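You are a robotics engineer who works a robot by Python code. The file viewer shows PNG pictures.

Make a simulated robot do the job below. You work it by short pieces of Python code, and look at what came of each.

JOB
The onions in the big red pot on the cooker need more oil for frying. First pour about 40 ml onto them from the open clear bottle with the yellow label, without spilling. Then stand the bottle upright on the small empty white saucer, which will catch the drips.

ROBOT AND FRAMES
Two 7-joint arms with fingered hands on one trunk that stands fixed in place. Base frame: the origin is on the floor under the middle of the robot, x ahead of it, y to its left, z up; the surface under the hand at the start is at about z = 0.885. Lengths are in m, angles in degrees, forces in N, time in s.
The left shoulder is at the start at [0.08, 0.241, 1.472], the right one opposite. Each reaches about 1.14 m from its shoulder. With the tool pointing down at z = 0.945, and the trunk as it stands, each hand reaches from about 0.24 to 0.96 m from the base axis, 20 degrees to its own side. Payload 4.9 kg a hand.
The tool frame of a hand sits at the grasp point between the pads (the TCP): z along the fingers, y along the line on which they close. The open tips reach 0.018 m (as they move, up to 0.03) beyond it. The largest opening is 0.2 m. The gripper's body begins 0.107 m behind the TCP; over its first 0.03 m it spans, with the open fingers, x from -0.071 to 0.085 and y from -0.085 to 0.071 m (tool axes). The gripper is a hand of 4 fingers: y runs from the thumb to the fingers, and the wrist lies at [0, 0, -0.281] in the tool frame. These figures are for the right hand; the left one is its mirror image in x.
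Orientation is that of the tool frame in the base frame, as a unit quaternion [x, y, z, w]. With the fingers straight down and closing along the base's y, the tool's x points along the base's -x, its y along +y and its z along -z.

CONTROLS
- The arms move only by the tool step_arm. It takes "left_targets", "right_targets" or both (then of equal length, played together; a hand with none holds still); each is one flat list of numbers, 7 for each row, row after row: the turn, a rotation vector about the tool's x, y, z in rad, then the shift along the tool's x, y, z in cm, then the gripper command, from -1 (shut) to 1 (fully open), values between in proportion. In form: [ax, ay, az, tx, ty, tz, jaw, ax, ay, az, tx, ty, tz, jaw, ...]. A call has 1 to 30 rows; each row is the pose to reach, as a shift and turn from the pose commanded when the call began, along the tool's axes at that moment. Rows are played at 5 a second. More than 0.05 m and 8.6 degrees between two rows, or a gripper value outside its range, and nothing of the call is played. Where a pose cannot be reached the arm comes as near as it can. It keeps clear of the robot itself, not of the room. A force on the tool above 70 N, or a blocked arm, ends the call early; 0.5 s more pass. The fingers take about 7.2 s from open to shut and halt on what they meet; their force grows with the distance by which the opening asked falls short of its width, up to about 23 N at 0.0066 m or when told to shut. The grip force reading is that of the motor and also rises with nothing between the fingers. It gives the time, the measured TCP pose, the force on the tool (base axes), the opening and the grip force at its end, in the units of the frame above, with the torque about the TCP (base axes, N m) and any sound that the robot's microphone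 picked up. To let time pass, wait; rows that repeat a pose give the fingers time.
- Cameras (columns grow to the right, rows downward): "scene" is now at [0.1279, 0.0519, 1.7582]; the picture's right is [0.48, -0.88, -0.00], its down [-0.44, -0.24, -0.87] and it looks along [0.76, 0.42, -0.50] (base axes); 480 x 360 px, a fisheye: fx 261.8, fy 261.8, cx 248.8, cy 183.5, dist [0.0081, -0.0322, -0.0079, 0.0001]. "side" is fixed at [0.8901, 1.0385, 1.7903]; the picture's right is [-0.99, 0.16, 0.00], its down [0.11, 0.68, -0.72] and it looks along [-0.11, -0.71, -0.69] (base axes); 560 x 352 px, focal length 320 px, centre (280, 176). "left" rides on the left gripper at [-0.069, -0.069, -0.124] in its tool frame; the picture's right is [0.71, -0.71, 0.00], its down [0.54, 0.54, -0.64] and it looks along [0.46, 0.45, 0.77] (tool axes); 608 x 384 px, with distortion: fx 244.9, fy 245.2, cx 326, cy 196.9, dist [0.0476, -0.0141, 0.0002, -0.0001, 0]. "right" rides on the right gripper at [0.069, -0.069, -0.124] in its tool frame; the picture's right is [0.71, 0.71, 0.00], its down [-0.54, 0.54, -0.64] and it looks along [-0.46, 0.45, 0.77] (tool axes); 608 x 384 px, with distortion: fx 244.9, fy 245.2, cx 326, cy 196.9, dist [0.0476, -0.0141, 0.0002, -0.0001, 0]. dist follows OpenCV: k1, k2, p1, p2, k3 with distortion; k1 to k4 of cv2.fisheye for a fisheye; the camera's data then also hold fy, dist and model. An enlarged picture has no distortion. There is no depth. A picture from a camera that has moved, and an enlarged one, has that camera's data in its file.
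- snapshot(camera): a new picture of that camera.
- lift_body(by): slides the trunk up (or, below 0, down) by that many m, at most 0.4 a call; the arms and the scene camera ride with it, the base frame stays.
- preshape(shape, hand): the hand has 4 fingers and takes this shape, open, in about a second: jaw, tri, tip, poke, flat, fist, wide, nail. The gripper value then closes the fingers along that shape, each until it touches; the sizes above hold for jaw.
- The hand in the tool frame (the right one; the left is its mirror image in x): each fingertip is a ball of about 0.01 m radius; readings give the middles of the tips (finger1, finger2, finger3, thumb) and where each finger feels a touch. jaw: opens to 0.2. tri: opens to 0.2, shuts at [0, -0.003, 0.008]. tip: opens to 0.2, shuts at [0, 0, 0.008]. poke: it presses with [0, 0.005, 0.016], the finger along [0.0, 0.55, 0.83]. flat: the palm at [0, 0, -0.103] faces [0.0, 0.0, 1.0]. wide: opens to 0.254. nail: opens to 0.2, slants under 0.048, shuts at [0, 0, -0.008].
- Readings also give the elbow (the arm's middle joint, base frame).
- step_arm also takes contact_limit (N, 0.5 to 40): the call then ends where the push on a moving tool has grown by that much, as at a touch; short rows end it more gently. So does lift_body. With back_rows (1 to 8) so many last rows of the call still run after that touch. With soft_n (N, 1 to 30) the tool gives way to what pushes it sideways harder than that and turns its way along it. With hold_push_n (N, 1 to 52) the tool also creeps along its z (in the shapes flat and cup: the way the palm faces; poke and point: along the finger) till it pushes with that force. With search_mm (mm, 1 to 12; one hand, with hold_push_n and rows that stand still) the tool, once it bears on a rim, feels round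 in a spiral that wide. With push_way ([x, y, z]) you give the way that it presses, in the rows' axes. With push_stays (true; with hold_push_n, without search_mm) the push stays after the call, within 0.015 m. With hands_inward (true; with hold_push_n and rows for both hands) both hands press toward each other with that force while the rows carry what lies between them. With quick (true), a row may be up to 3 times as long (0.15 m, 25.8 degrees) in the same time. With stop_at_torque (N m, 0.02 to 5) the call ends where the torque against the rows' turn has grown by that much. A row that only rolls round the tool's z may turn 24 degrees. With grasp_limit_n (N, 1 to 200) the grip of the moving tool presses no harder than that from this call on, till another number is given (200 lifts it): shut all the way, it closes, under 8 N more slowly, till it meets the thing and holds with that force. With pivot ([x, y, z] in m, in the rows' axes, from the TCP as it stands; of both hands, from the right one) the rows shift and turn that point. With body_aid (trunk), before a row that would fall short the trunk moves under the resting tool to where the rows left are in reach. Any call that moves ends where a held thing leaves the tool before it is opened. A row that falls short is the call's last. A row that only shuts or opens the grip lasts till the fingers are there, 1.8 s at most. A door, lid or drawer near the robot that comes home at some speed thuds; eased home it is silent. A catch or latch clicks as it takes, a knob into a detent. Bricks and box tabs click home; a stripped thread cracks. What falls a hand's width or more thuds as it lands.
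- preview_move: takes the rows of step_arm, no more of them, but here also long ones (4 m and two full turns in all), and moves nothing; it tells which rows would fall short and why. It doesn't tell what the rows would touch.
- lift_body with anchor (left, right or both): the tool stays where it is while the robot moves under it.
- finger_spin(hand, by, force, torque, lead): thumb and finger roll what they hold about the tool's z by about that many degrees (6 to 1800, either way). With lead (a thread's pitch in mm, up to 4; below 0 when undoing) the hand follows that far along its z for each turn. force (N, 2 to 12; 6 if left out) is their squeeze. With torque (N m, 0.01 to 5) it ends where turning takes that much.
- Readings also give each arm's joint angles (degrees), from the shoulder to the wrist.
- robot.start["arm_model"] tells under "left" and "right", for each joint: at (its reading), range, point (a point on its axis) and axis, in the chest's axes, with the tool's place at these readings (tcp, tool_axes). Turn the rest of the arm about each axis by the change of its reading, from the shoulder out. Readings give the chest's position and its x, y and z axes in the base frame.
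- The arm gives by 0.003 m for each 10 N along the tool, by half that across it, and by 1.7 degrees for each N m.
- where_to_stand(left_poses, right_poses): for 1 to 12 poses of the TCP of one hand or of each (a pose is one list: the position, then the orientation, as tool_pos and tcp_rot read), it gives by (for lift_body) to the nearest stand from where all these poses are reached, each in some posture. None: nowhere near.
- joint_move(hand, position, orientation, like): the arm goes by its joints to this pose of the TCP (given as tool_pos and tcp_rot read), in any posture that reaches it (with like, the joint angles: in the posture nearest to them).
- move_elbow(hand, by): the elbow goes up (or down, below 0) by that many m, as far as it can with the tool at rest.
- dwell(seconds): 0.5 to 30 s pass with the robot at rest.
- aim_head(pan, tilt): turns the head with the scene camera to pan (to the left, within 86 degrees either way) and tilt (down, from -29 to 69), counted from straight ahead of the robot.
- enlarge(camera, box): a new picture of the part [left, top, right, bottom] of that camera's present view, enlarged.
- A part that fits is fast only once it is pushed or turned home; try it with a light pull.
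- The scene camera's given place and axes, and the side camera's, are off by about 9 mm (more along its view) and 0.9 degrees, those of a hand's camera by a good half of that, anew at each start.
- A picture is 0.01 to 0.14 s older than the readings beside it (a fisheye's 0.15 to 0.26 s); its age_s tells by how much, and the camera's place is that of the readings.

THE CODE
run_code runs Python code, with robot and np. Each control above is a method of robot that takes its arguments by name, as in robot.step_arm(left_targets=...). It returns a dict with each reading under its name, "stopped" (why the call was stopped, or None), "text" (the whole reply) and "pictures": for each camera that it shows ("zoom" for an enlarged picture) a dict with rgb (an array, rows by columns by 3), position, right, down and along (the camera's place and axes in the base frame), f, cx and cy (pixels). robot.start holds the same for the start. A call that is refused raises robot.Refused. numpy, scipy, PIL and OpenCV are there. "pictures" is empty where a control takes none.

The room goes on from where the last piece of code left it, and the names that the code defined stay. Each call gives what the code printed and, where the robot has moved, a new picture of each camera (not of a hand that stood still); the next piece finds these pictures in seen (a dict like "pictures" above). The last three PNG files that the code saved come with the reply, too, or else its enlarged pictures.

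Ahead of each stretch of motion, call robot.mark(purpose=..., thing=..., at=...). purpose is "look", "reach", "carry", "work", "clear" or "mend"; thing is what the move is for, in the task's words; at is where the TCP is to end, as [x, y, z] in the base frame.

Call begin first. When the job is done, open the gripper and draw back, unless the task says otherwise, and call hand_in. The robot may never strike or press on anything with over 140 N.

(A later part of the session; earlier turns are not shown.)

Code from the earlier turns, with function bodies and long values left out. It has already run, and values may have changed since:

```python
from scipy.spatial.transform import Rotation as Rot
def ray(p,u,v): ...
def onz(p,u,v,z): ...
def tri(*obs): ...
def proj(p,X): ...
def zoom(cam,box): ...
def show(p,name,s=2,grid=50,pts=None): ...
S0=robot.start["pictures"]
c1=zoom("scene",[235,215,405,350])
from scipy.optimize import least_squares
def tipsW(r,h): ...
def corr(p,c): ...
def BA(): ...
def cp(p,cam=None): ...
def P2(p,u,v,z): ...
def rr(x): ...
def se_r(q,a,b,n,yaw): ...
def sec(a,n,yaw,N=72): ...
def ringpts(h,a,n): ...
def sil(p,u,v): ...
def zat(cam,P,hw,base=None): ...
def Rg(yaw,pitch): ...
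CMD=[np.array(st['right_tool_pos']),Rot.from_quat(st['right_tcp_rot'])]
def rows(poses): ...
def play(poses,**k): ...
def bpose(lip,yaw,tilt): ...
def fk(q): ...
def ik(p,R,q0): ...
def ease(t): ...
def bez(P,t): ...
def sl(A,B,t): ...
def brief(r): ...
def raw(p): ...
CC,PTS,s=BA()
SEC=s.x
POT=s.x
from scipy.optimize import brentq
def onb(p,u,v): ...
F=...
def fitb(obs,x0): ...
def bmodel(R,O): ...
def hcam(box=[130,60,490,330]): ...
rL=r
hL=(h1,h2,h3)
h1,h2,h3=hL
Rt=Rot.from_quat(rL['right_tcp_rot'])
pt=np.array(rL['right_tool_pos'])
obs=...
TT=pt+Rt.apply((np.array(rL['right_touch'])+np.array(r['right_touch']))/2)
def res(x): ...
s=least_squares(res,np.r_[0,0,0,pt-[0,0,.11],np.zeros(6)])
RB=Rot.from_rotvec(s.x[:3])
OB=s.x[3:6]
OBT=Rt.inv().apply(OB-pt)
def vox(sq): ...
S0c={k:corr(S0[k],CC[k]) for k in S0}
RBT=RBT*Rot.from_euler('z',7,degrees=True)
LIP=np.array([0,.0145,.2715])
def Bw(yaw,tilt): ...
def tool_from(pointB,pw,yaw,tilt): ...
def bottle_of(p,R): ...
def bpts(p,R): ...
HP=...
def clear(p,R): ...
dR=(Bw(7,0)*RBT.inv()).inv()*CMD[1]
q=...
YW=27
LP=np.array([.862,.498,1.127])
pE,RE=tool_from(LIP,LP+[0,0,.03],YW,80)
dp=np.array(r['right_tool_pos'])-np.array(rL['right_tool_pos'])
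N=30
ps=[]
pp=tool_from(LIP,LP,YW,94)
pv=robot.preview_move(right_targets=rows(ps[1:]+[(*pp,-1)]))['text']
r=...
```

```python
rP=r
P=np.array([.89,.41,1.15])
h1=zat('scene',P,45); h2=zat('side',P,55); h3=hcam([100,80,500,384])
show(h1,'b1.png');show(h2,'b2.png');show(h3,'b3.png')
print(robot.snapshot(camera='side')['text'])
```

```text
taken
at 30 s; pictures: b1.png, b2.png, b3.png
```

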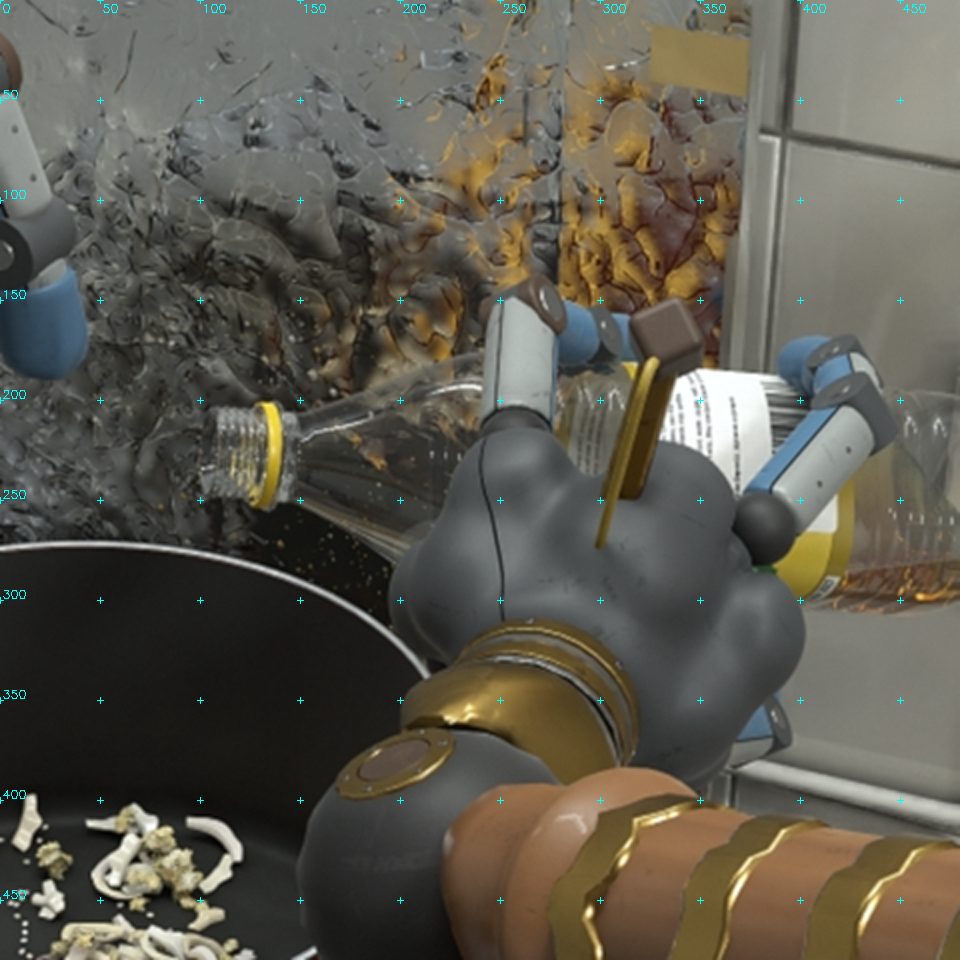

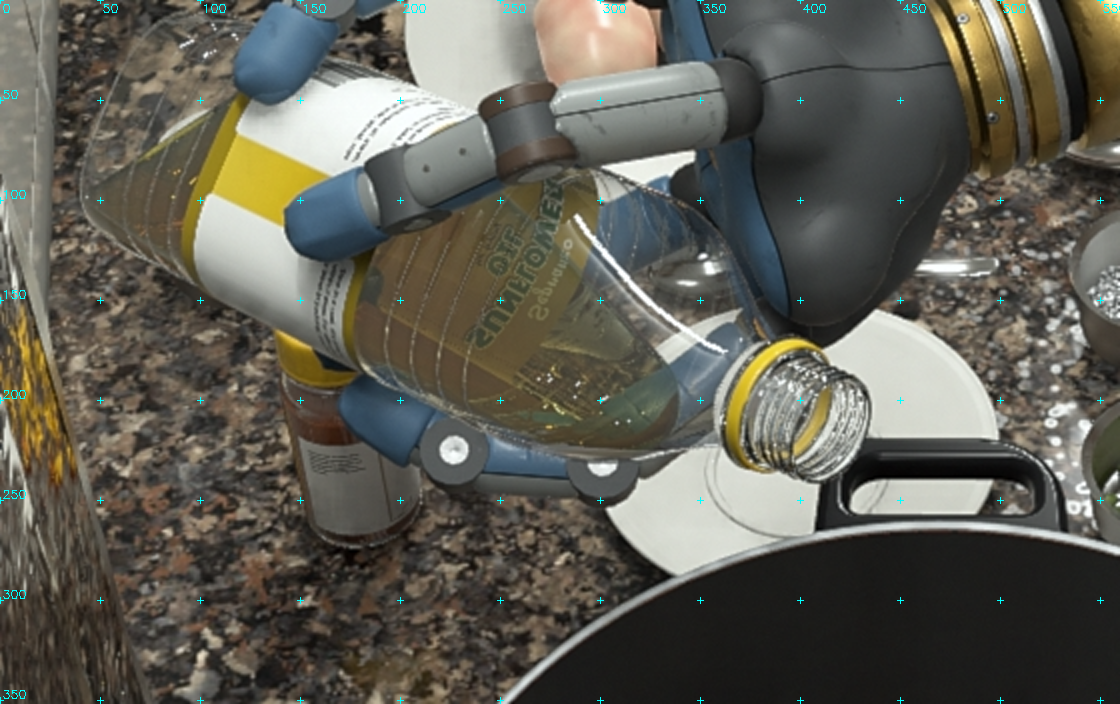

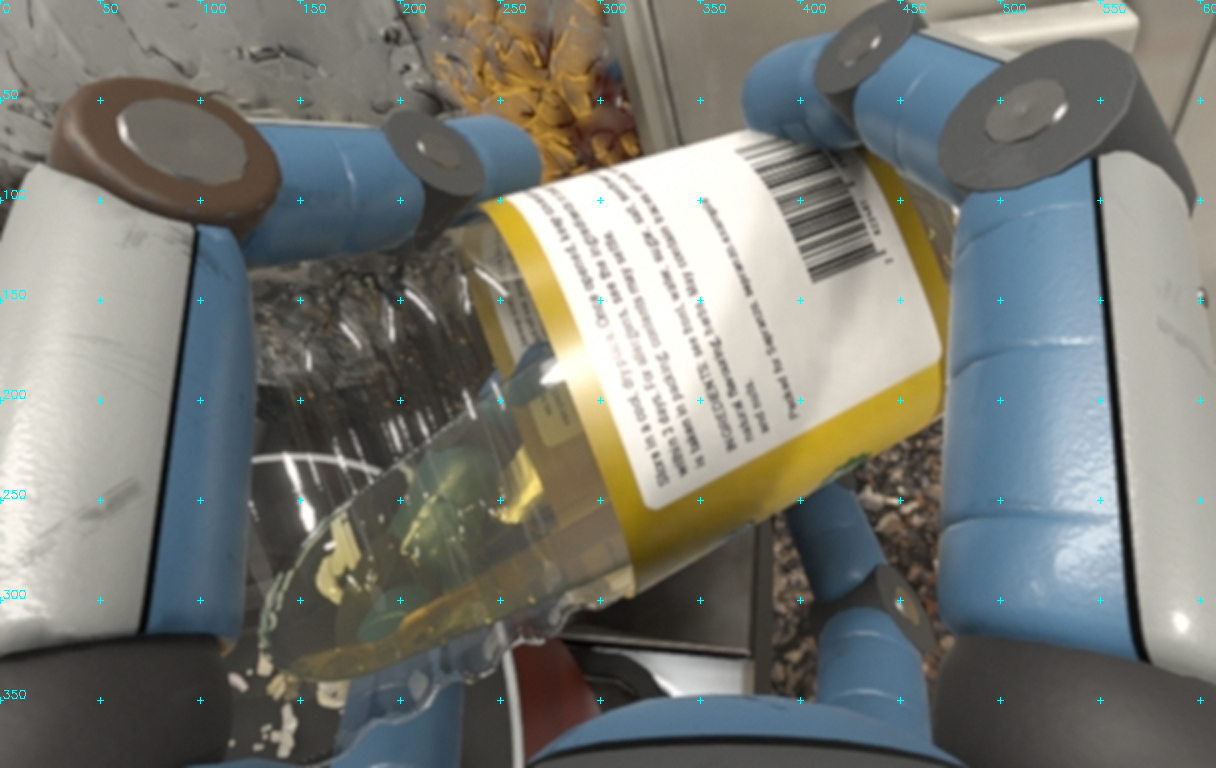

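```python
HC=Rt.inv().apply(s.x[6:9]); OFFW=s.x[9:12].copy()
SECP=np.c_[sec(.041,2.715,SEC[6],360),np.zeros(360)]
def fit2(rr_,obs,sils,x0,hc):
    Rt_=Rot.from_quat(rr_['right_tcp_rot']);pt_=np.array(rr_['right_tool_pos'])
    TT=pt_+Rt_.apply([t for t in rr_['right_touch'] if t is not None])
    def res(x):
        R=Rot.from_rotvec(x[:3]);out=[]
        def ry(p,u,v):
            o,d=ray(p,u/2-.25,v/2-.25)
            return (o+Rt_.apply(HC)+x[6:9] if p is hc else o),d
        for p,u,v,n in obs:
            o,d=ry(p,u,v); w=x[3:6]+R.apply(F[n])-o; out+=list((w-d*(w@d)))
        for p,u,v in sils:
            o,d=ry(p,u,v); n=np.cross(d,R.apply([0,0,1]));n/=np.linalg.norm(n)
            out.append(abs((o-x[3:6])@n)-(R.apply(SECP)@n).max())
        t=R.inv().apply(TT+x[6:9]-x[3:6]); out+=list((np.hypot(t[:,0],t[:,1])-.0412)/2)
        out+=list(x[6:9]/4)
        return np.array(out)*1000
    s_=least_squares(res,np.r_[x0,OFFW]); print(np.round(s_.fun,1))
    R=Rot.from_rotvec(s_.x[:3]);O=s_.x[3:6];a=R.apply([0,0,1])
    print('tilt',np.degrees(np.arccos(a[2])),'yaw',np.degrees(np.arctan2(-a[0],a[1])),'base',O,'mouth',O+R.apply(F['mouth']),'off',s_.x[6:9])
    print('touch in bottle',R.inv().apply(TT+s_.x[6:9]-O)); print('axis in tool',Rt_.inv().apply(a),'base in tool',Rt_.inv().apply(O-pt_-s_.x[6:9]))
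    return R,O,s_.x[6:9]
B,O=bottle_of(*CMD)
RB,OB,off=fit2(rP,[(h1,208,453,'mouth'),(h1,265,456,'ring'),(h2,833,428,'mouth'),(h2,778,406,'ring'),(h3,648,513,'wc1'),(h3,944,360,'wc2')],
  [(h2,205,292),(h2,350,369),(h2,460,108),(h1,700,370),(h1,930,392),(h3,510,194),(h3,735,133),(h3,660,582),(h3,930,420)],np.r_[B.as_rotvec(),O],h3)
M=bmodel(RB,OB);print(M.min(0),M.max(0))
RtP=Rot.from_quat(rP['right_tcp_rot']);ptP=np.array(rP['right_tool_pos'])
Mt=RtP.inv().apply(M-ptP-off); print('shoulder nearest palm',Mt[216:288][Mt[216:288,2].argmin()])
show(h1,'b1.png',pts=M,grid=0);show(h2,'b2.png',pts=M,grid=0)
```

```text
[ 0.8 -1.3  0.1 -0.8  1.3 -0.1  1.1 -0.1 -0.  -1.2  0.4 -0.3 -0.9 -0.1 -0.5 -0.2 -1.   0.  -1.1 -0.2 -1.5 -0.1 -0.1 -2.  -2.   0.  -1.   1.6 -1.7 -1.3  1.5
  0.2 -1.   0.1]
tilt 77.93937303093055 yaw 39.1544208949855 base [0.9925 0.27   1.1206] mouth [0.8249 0.4758 1.1773] off [ 0.0008 -0.0042  0.0004]
touch in bottle [[ 0.0103 -0.0433  0.0659]
 [ 0.0072  0.0371  0.0651]
 [ 0.0306  0.0235  0.1204]
 [ 0.0174 -0.0406  0.1462]]
axis in tool [-0.6045 -0.6159 -0.5051] base in tool [0.0616 0.0705 0.0328]
[0.8127 0.2449 1.0804] [1.0239 0.4859 1.2019]
shoulder nearest palm [-0.032  -0.0236 -0.0968]
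at 30 s; pictures: b1.png, b2.png
```

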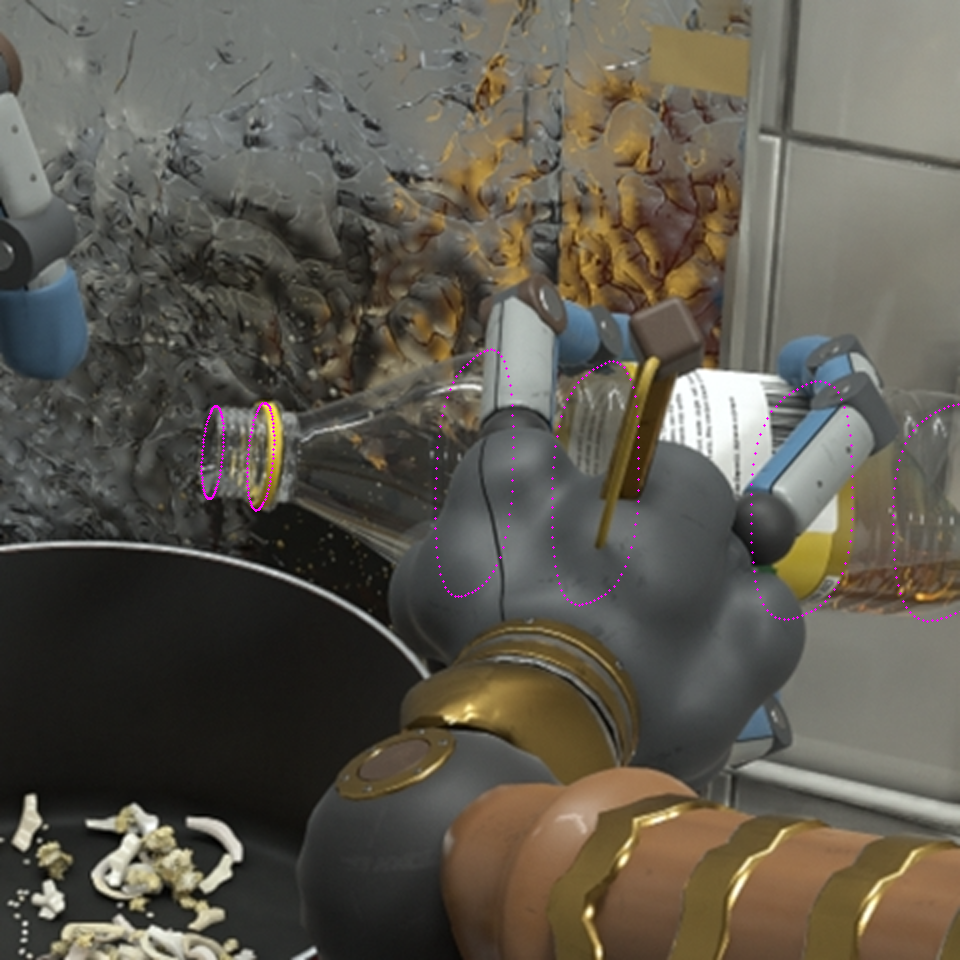

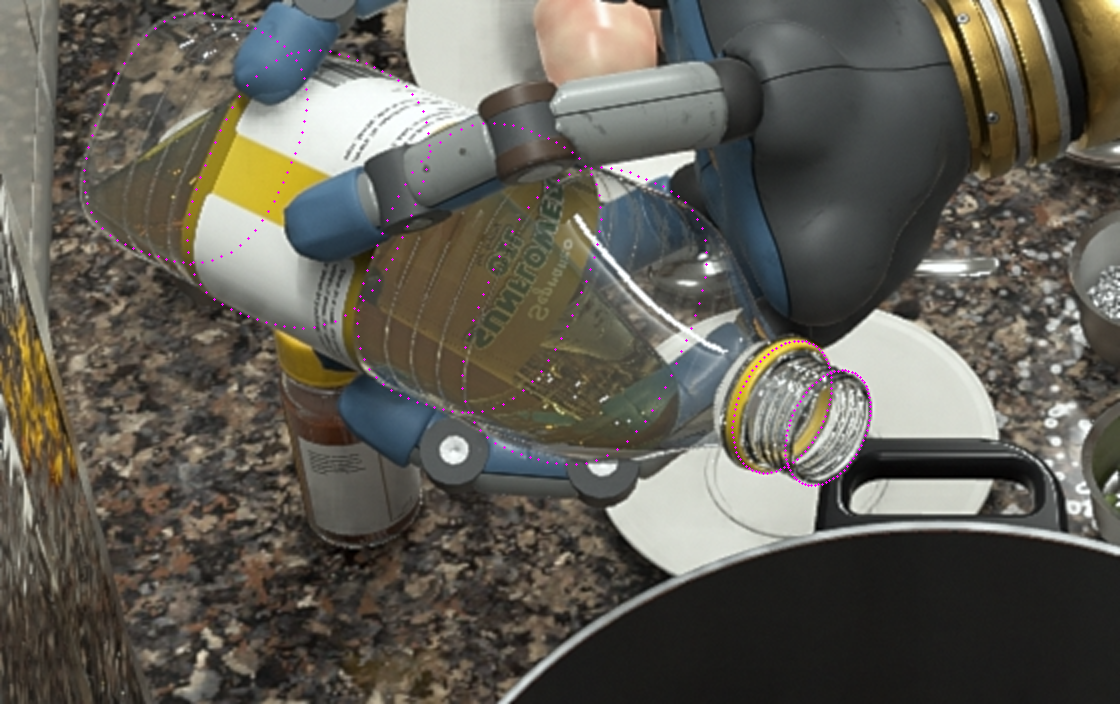

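```python
HS=[.002,.006,.18,.19,.2,.22,.239,.245,.2715]; RS=[.037,.04,.04,.0385,.0355,.026,.0155,.0138,.0138]
def wallpts():
    out=[]
    for h in np.arange(.002,.2715,.001): out.append(np.c_[sec(np.interp(h,HS,RS),np.interp(h,[.18,.24],[2.7,2]),SEC[6],240),np.full(240,h)])
    return np.vstack(out)
WP=wallpts()
def surf(R,O,z):
    P=O+R.apply(WP); return P[np.abs(P[:,2]-z)<.00012]
VOX=[vox(0),vox(1)]
def head(V,t,sq=1):
    Y,Z=VOX[sq]; e=-(Y-.0138)*np.sin(np.radians(t))+(Z-.2715)*np.cos(np.radians(t)); k=int(V*1000); return np.partition(e,k)[k]
lipz=(OB+RB.apply(F['mouth']))[2]-.0138*np.sin(np.radians(78))
print([(V,head(V,77.9)) for V in(250,300,350)])
M=surf(RB,OB,lipz+head(300,77.9))
h3c=dict(h3);h3c['position']=h3['position']+RtP.apply(HC)+off
show(h2,'b2.png',pts=M,grid=0);show(h3c,'b3.png',pts=M,grid=0)
k=zat('side',[.83,.51,1.0],85); show(k,'b1.png',pts=np.array([[.843,.502,.912],[.853,.487,.912]]))
```

```text
[(250, np.float64(-0.041158196718577914)), (300, np.float64(-0.03758117704027397)), (350, np.float64(-0.03423434758909186))]
at 30 s; pictures: b2.png, b3.png, b1.png
```

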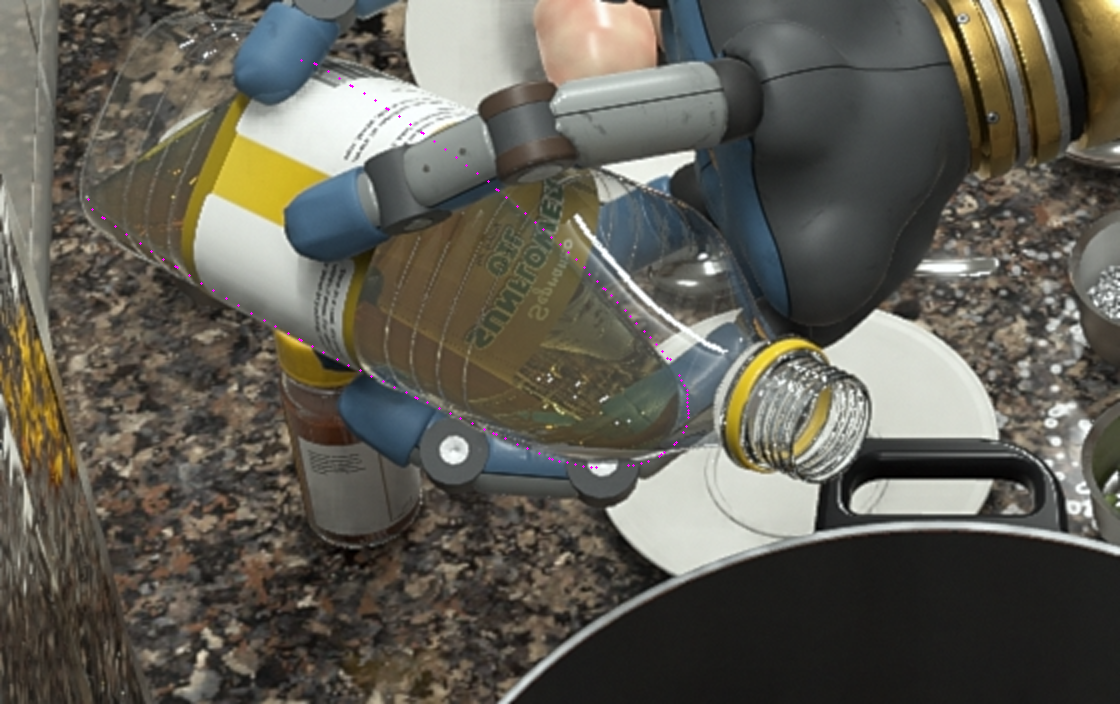

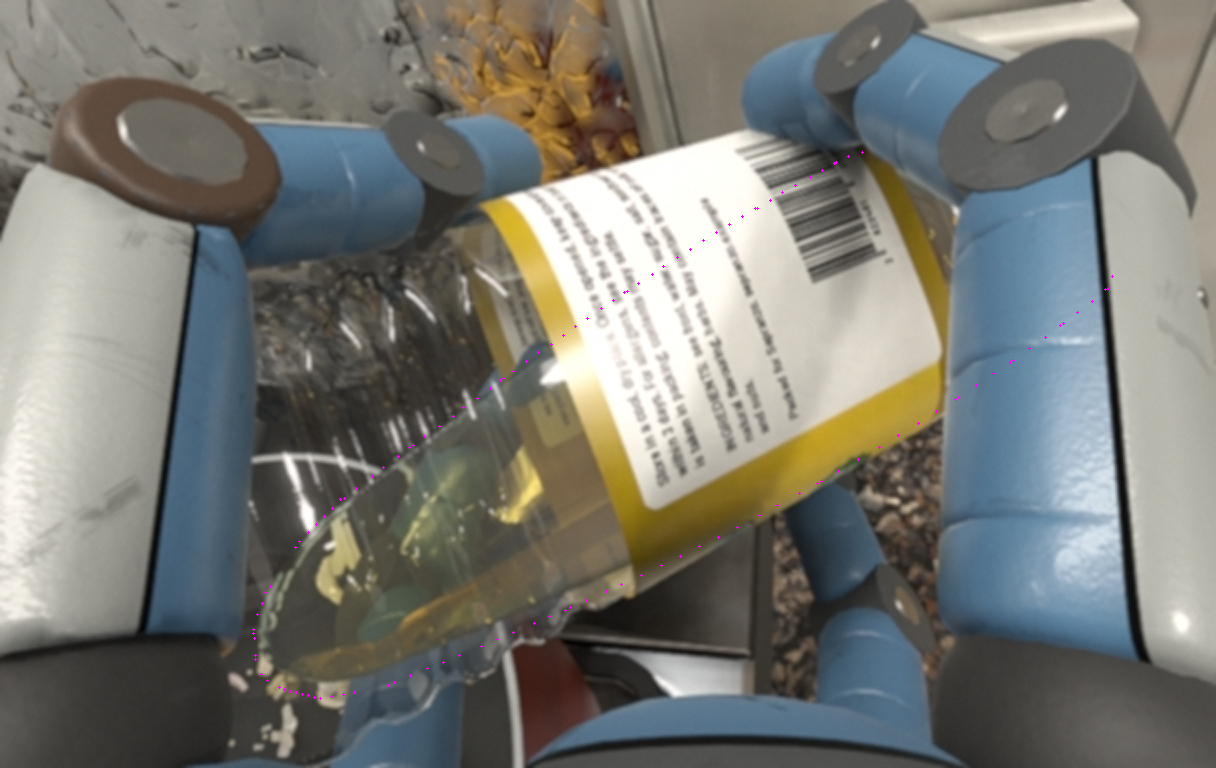

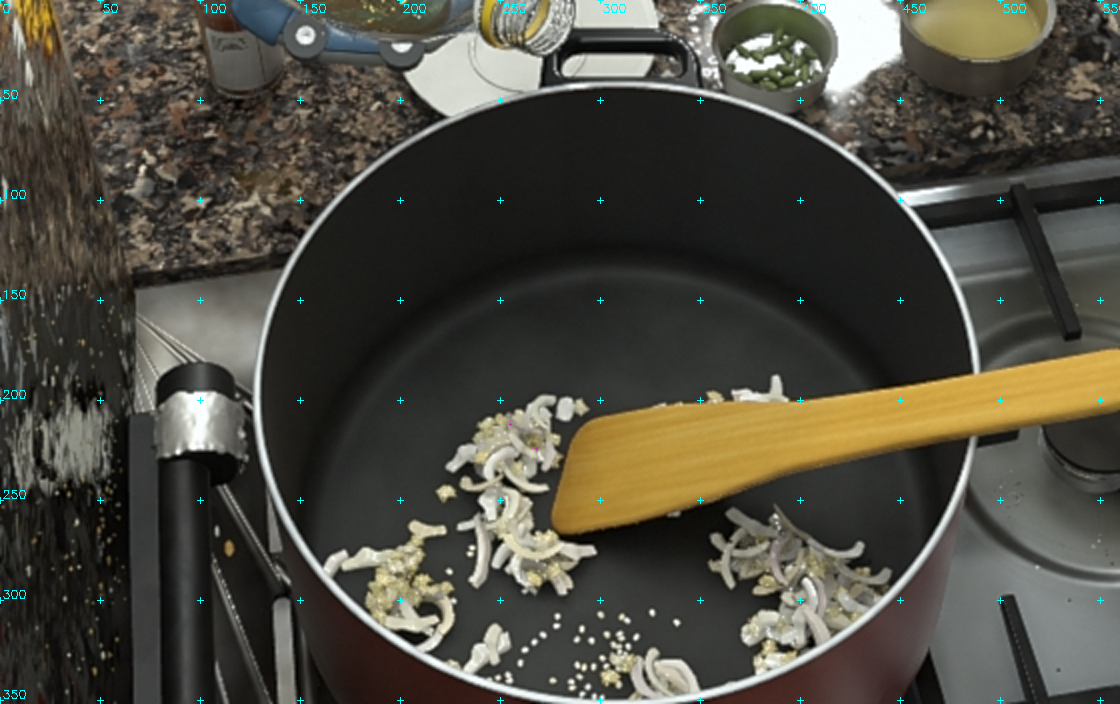

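```python
Bp=Bw(39.15,77.94); RLAB=Bp.inv()*RB
RBT=CMD[1].inv()*Bp; OBT=CMD[1].inv().apply(OB-CMD[0]); AXT=RtP.inv().apply(RB.apply([0,0,1]))
def bpts(p,R):
    B,O=bottle_of(p,R); return bmodel(B*RLAB,O)
def mtilt(r): return round(float(np.degrees(np.arccos(Rot.from_quat(r['right_tcp_rot']).apply(AXT)[2]))),2)
YW=33; LP=np.array([.854,.486,1.128])
def tp(t): return (*tool_from(LIP,LP+[0,0,(92-t)*.0022],YW,t),-1)
for t in(86,90,94): print(tp(t)[0],clear(*tp(t)[:2]))
pv=robot.preview_move(right_targets=rows([tp(86),tp(90),tp(95)]))['text']; print(pv)
if pv.startswith('every'):
    p1,R1,_=tp(86); N=8
    robot.mark(purpose="work",thing="pour oil onto the onions in the big red pot",at=[float(v) for v in tp(92)[0]])
    r=play([(CMD[0]+(p1-CMD[0])*ease(i/N),sl(CMD[1],R1,ease(i/N)),-1) for i in range(1,N+1)]); brief(r); print(mtilt(r))
    r=robot.dwell(seconds=30); brief(r); print(mtilt(r)); W0=r['right_mean force']; r86=r
    def views():
        return zat('scene',[.87,.46,1.12],30),zat('side',[.91,.41,1.13],55),hcam([100,80,500,384])
    V86=views(); show(V86[0],'b1.png');show(V86[1],'b2.png');show(V86[2],'b3.png')
```

```text
[0.9664 0.3547 1.1471] [0.029 0.094 1.036 1.062]
[0.9659 0.3554 1.1503] [0.027 0.095 1.036 1.067]
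[0.965  0.3568 1.1533] [0.025 0.096 1.035 1.066]
every row is in reach
right fingertips at the last pose, as now bent (base frame): [[0.967, 0.326, 1.202], [0.975, 0.319, 1.108], [0.969, 0.382, 1.122], [0.963, 0.388, 1.184]]
time_s: 31.8
right_tool_pos: [0.9664, 0.3543, 1.1469]
right_tcp_rot: [0.648, -0.278, 0.639, -0.308]
right_wrist_force: [0.1, -0.2, -3.3]
right_torque: [0.04, -0.02, 0.0]
right_gripper_width: 0.0853
right_grasp_force: 15.0
right_shape: jaw
right_fingertips: [[0.0554, -0.009, 0.0061], [-0.0111, 0.0588, 0.0074], [-0.0431, 0.0022, 0.0042], [-0.0001, -0.0432, 0.0057]]
right_touch: [[0.0501, -0.0039, 0.0072], [-0.0071, 0.0543, 0.0066], [-0.0382, 0.0005, -0.0002], [-0.0025, -0.0545, -0.0263]]
right_joint angles: [-33.4, 82.6, -121.8, 25.3, 11.6, -56.3, -106.3]
right_elbow: [0.4281, 0.0301, 1.2714]
right joints allow a turn about the tool's z of: [290.0, -70.0]
trunk travel left (down, up): [-0.37, 0.47]
chest position: [0.0072, 0.0042, 1.3534]
chest axes: [[1.0, 0.0, -0.0051], [0.0, 1.0, -0.0039], [0.0051, 0.0039, 1.0]]
head pan, tilt: [28.8, 29.6]
86.3
time_s: 62.0
right_tool_pos: [0.9663, 0.3544, 1.1468]
right_tcp_rot: [0.648, -0.278, 0.639, -0.308]
right_wrist_force: [-0.4, 0.4, -2.6]
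right_mean force: [0.0, 0.02, -2.87]
right_torque: [-0.01, -0.07, -0.04]
right_gripper_width: 0.0853
right_grasp_force: 14.9
right_shape: jaw
right_fingertips: [[0.0554, -0.009, 0.0061], [-0.0111, 0.0588, 0.0074], [-0.0431, 0.0022, 0.0042], [-0.0001, -0.0432, 0.0057]]
right_touch: [[0.0508, -0.0037, 0.0065], [-0.0075, 0.0544, 0.0074], [-0.0377, 0.0017, -0.0006], [-0.0039, -0.0536, -0.0261]]
right_joint angles: [-33.3, 82.6, -121.8, 25.3, 11.6, -56.3, -106.3]
right_elbow: [0.4281, 0.0301, 1.2714]
trunk travel left (down, up): [-0.37, 0.47]
chest position: [0.0072, 0.0042, 1.3534]
chest axes: [[1.0, 0.0, -0.0051], [0.0, 1.0, -0.0039], [0.0051, 0.0039, 1.0]]
head pan, tilt: [28.8, 29.6]
86.3
at 62 s; pictures: scene, right, side, b1.png, b2.png, b3.png
```

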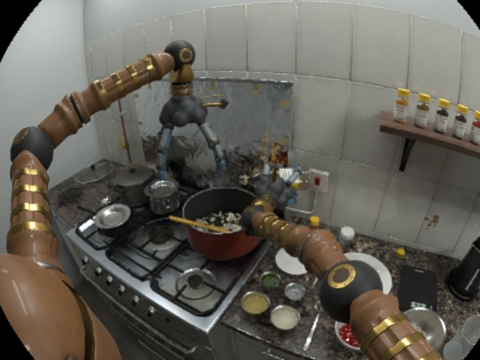

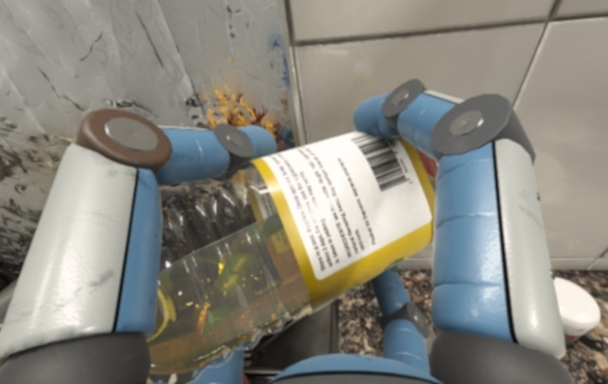

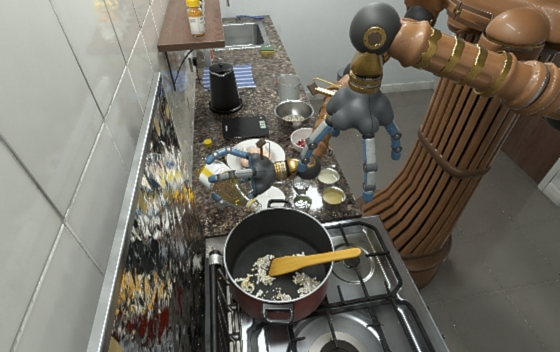

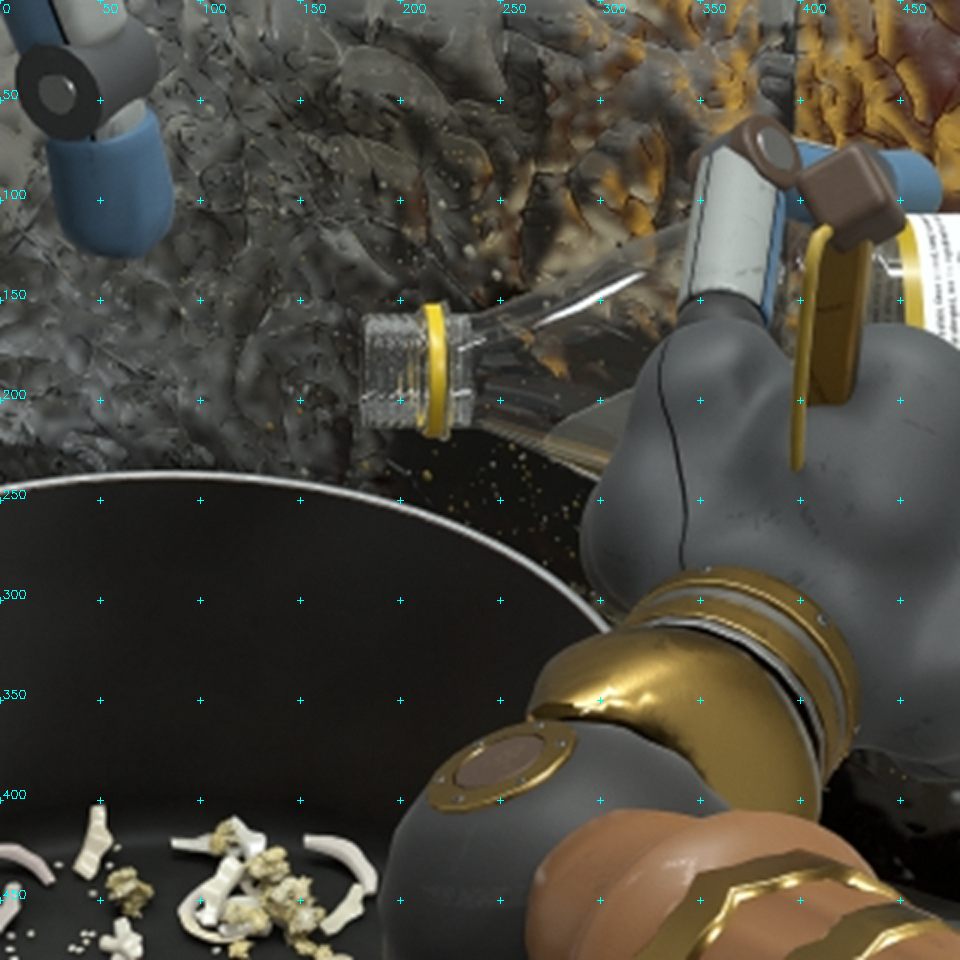

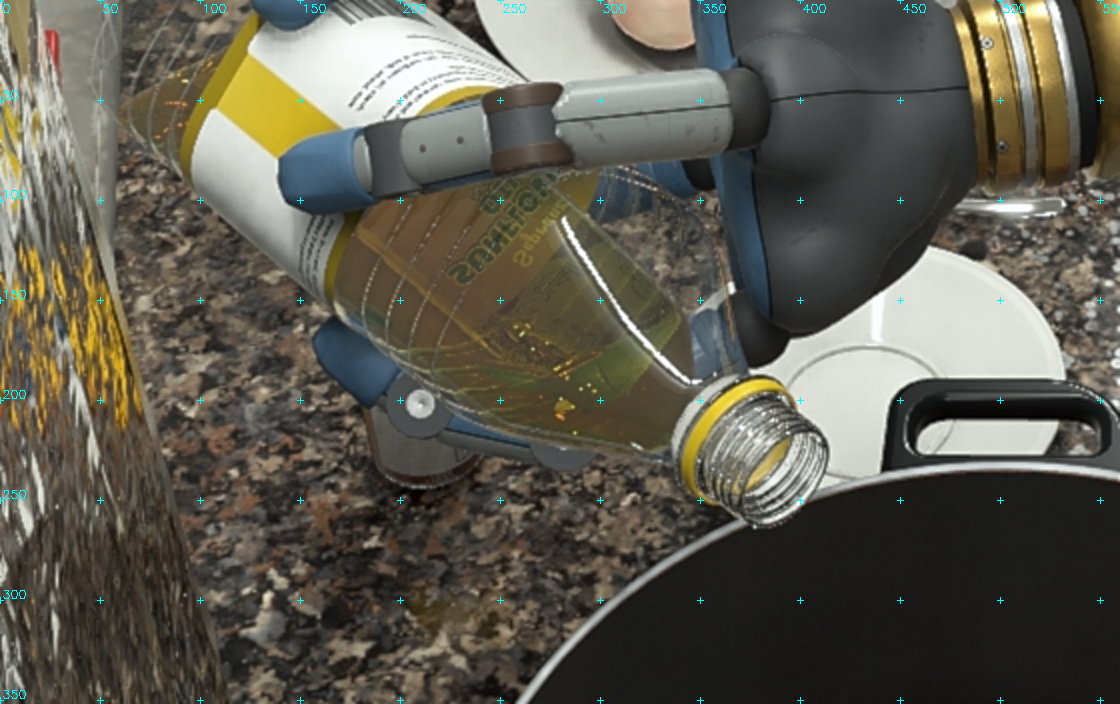

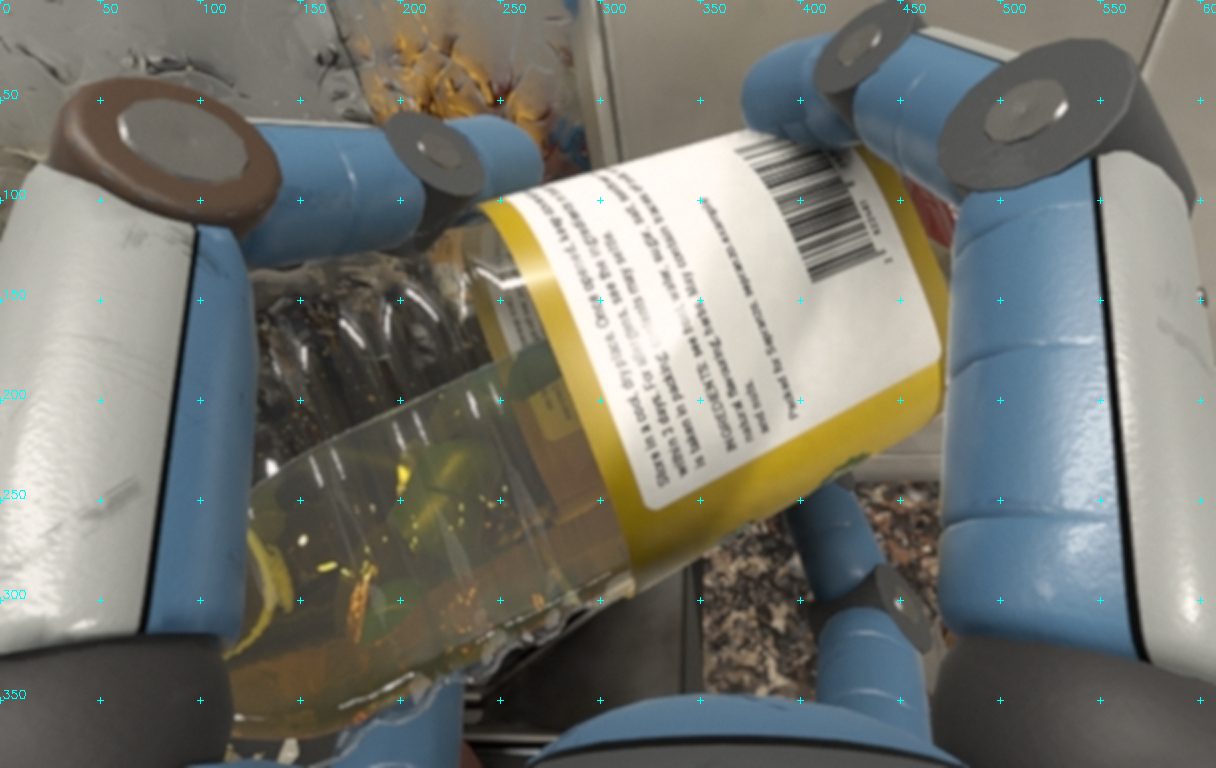

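```python
GB=[165,205,285,280]
G86=hcam(GB); show(G86,'b1.png')
RBt=RtP.inv()*RB; OBt=RtP.inv().apply(OB-ptP-off)
def vol(level_rel,t,sq=1):
    Y,Z=VOX[sq]; e=-Y*np.sin(np.radians(t))+Z*np.cos(np.radians(t)); return (e<level_rel).sum()/1000
def gauge(p,rr_,uv):
    R_=Rot.from_quat(rr_['right_tcp_rot']);t_=np.array(rr_['right_tool_pos']); B=R_*RBt; O=t_+R_.apply(OBt); out=[]
    for u,v in uv:
        o,d=ray(p,u,v); o=B.inv().apply(o+R_.apply(HC)-O); d=B.inv().apply(d); t1=-(o[:2]@d[:2])/(d[:2]@d[:2])
        t=brentq(lambda t:se_r((o+t*d)[:2],.04,.04,2.7,SEC[6]),t1,t1+.2); P=o+t*d; out.append((P[2],B.apply(P)[2]))
    out=np.array(out); lv=out[:,1].mean(); tl=mtilt(rr_)
    return round(vol(lv,tl),1),round(1000*(lv-(.2715*np.cos(np.radians(tl))-.0138*np.sin(np.radians(tl)))),1),out.T
print(gauge(h3,rP,np.array([(470,412),(440,430),(400,458)])/2))
print(gauge(V86[2],r86,np.array([(490,366),(430,393),(370,422),(320,446)])/2))
```

```text
(np.float64(284.5), np.float64(-38.5), array([[0.1458, 0.154 , 0.1648],
       [0.0041, 0.0048, 0.0051]]))
(np.float64(271.6), np.float64(-13.9), array([[ 0.1351,  0.1512,  0.1662,  0.178 ],
       [-0.0102, -0.01  , -0.0102, -0.0103]]))
at 62 s; pictures: b1.png
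```

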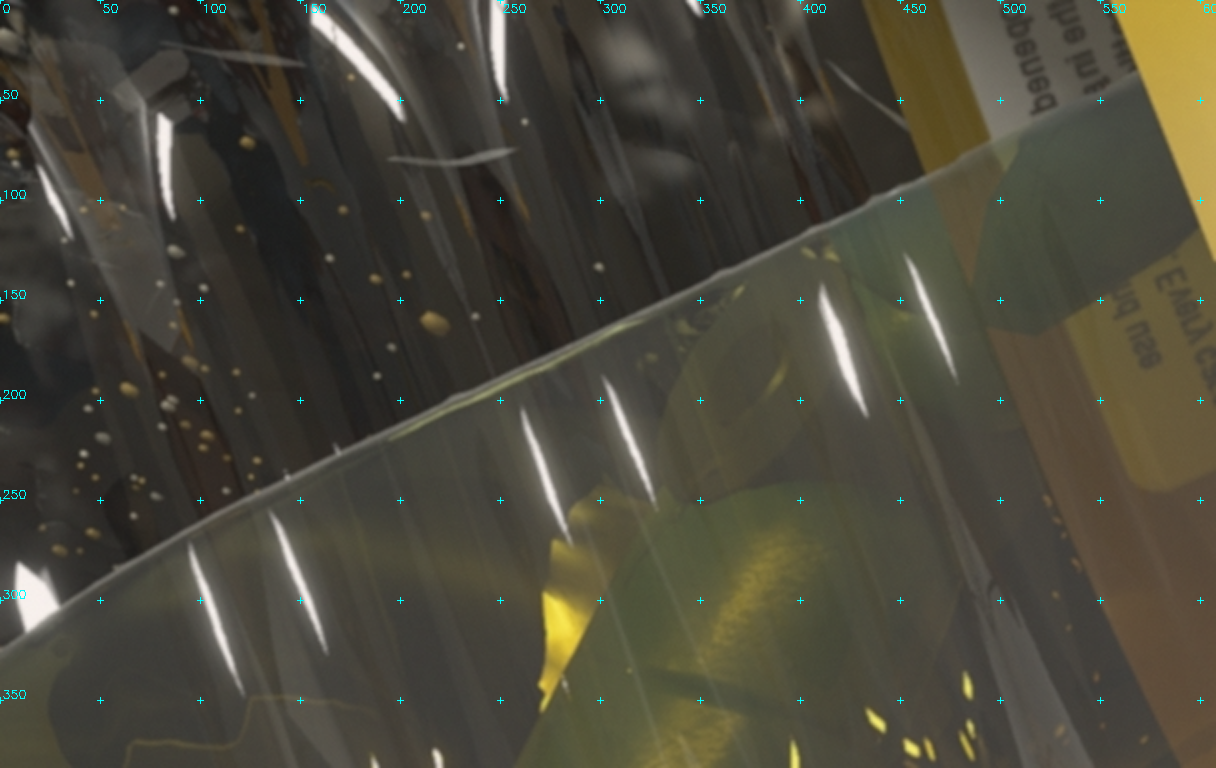

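```python
from scipy.ndimage import map_coordinates,gaussian_filter
US=np.arange(170,440,4.)
def edge(p):
    g=gaussian_filter(p['rgb'].astype(float).mean(2),.8); d=np.clip(np.gradient(g,axis=0),-8,8)
    v0=np.arange(110,330,.5)[:,None,None]; m=np.arange(-.52,-.28,.01)[None,:,None]
    V=v0+m*(US-305); sc=map_coordinates(d,[V,np.broadcast_to(US,V.shape)],order=1).mean(2)
    i,j=np.unravel_index(sc.argmax(),sc.shape); return v0[i,0,0],m[0,j,0],sc.max()
def read(rr_,p=None):
    p=p or hcam(GB); v0,m,sc=edge(p); V,hd,_=gauge(p,rr_,[(u,v0+m*(u-305)) for u in(200,305,410)])
    return float(V),float(hd),float(v0),round(float(m),2),round(float(sc),1),p
print(read(r86,G86)[:5])
r=play([tp(86+4.3*ease(i/7)) for i in range(1,8)]); print(r['time_s'],mtilt(r),read(r)[:5])
r=robot.dwell(seconds=1); g=read(r); print(r['time_s'],mtilt(r),g[:5])
def look():
    show(zat('scene',[.86,.48,1.08],30),'b1.png',grid=0);show(zat('side',[.87,.47,1.04],90),'b2.png',grid=0);show(hcam(GB),'b3.png')
look()
```

```text
(279.4, -13.4, 160.5, -0.47, 8.0)
63.9 90.33 (281.4, -1.8, 128.5, -0.36, 7.7)
65.4 90.33 (280.6, -1.8, 129.0, -0.36, 7.6)
at 65 s; pictures: scene, right, side, b1.png, b2.png, b3.png
```

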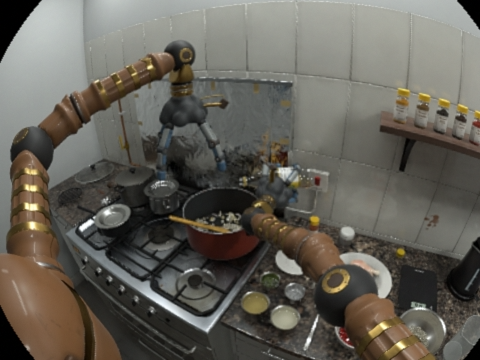

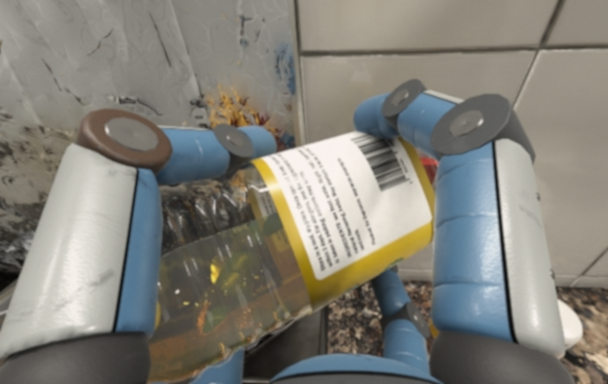

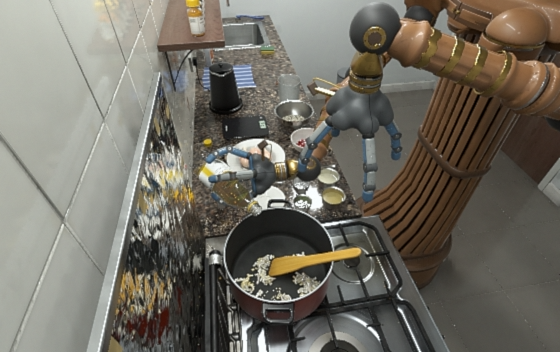

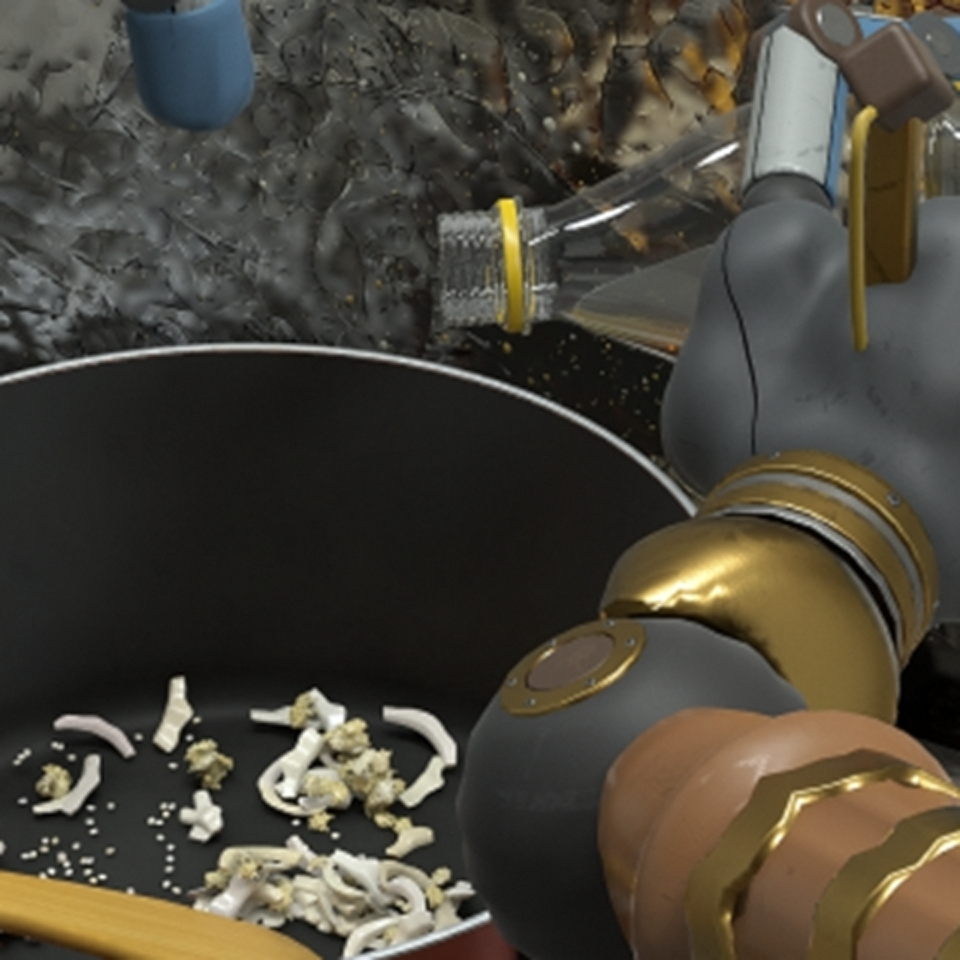

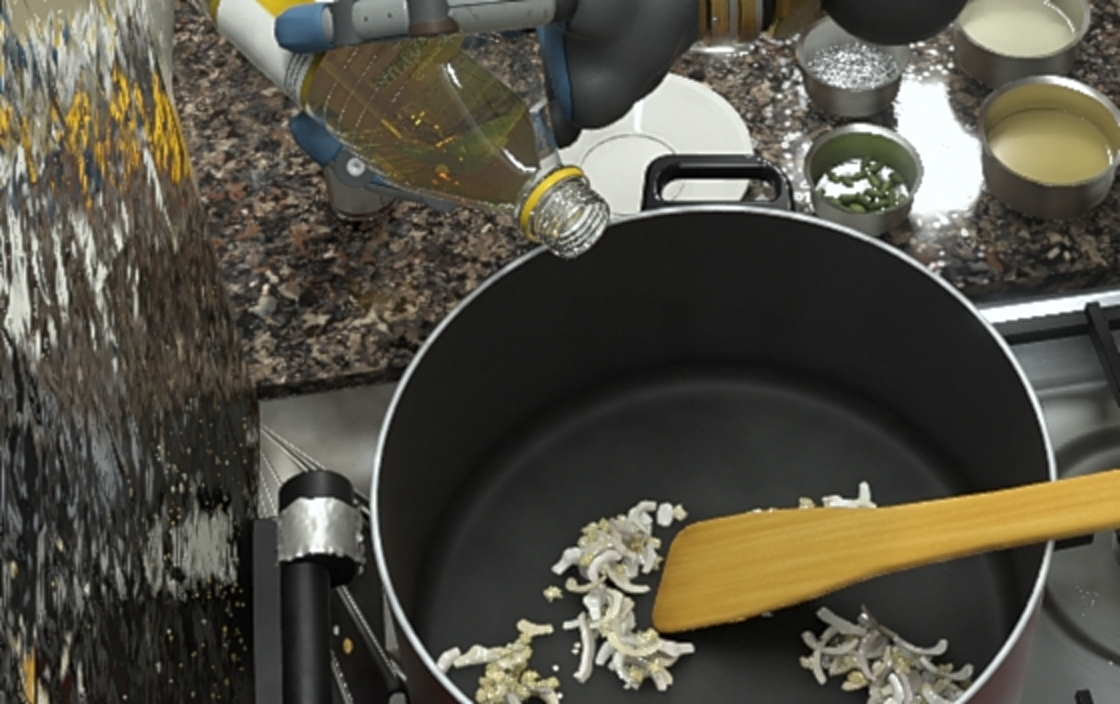

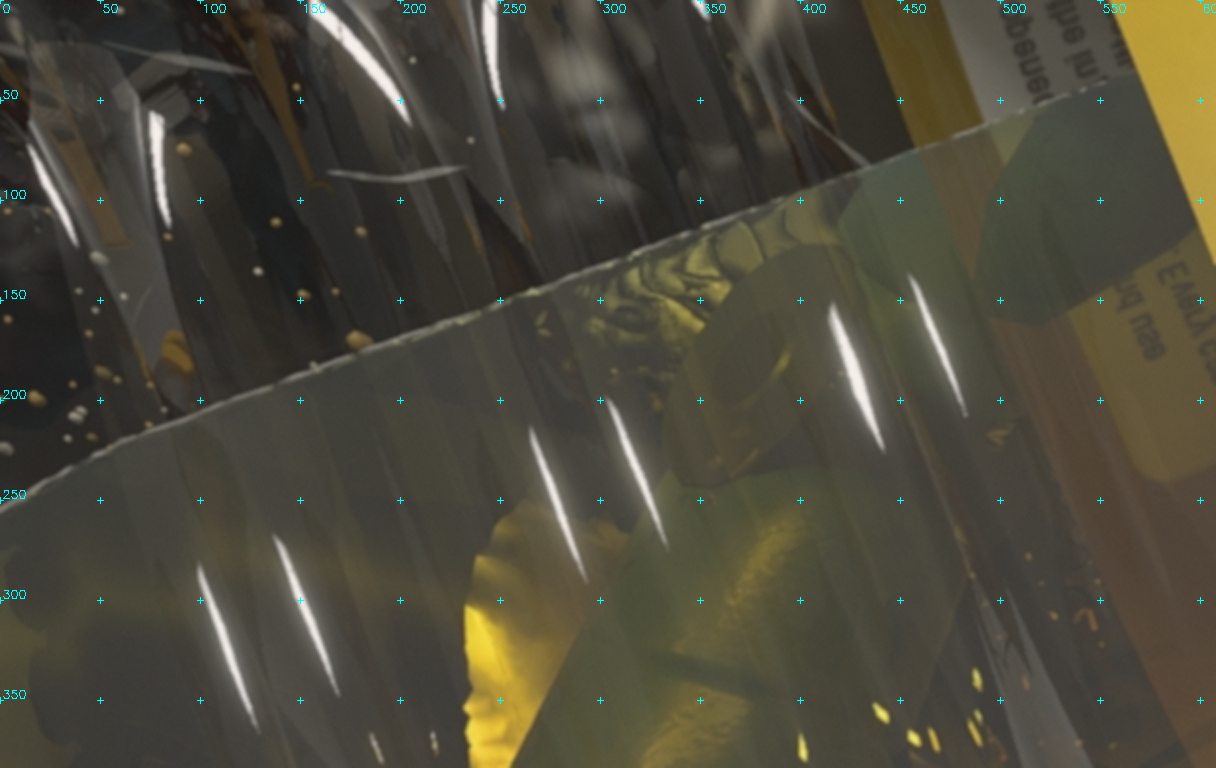

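```python
V0=280.5; LOG=[]
def tick(r):
    g=read(r); LOG.append((r['time_s'],mtilt(r),V0-g[0])); print(r['time_s'],mtilt(r),'poured',round(V0-g[0],1),g[1:5],r.get('sound')); return V0-g[0]
TL_=92.1
r=play([tp(90.3+(TL_-90.3)*ease(i/4)) for i in range(1,5)]); pv=tick(r)
if pv>20: r=play([tp(t) for t in(90.5,88,86.5,86)]); tick(r)
look()
```

```text
66.7 92.42 poured -0.5 (3.9, 110.5, -0.31, 6.9) None
at 70 s; pictures: scene, side, b1.png, b2.png, b3.png
```

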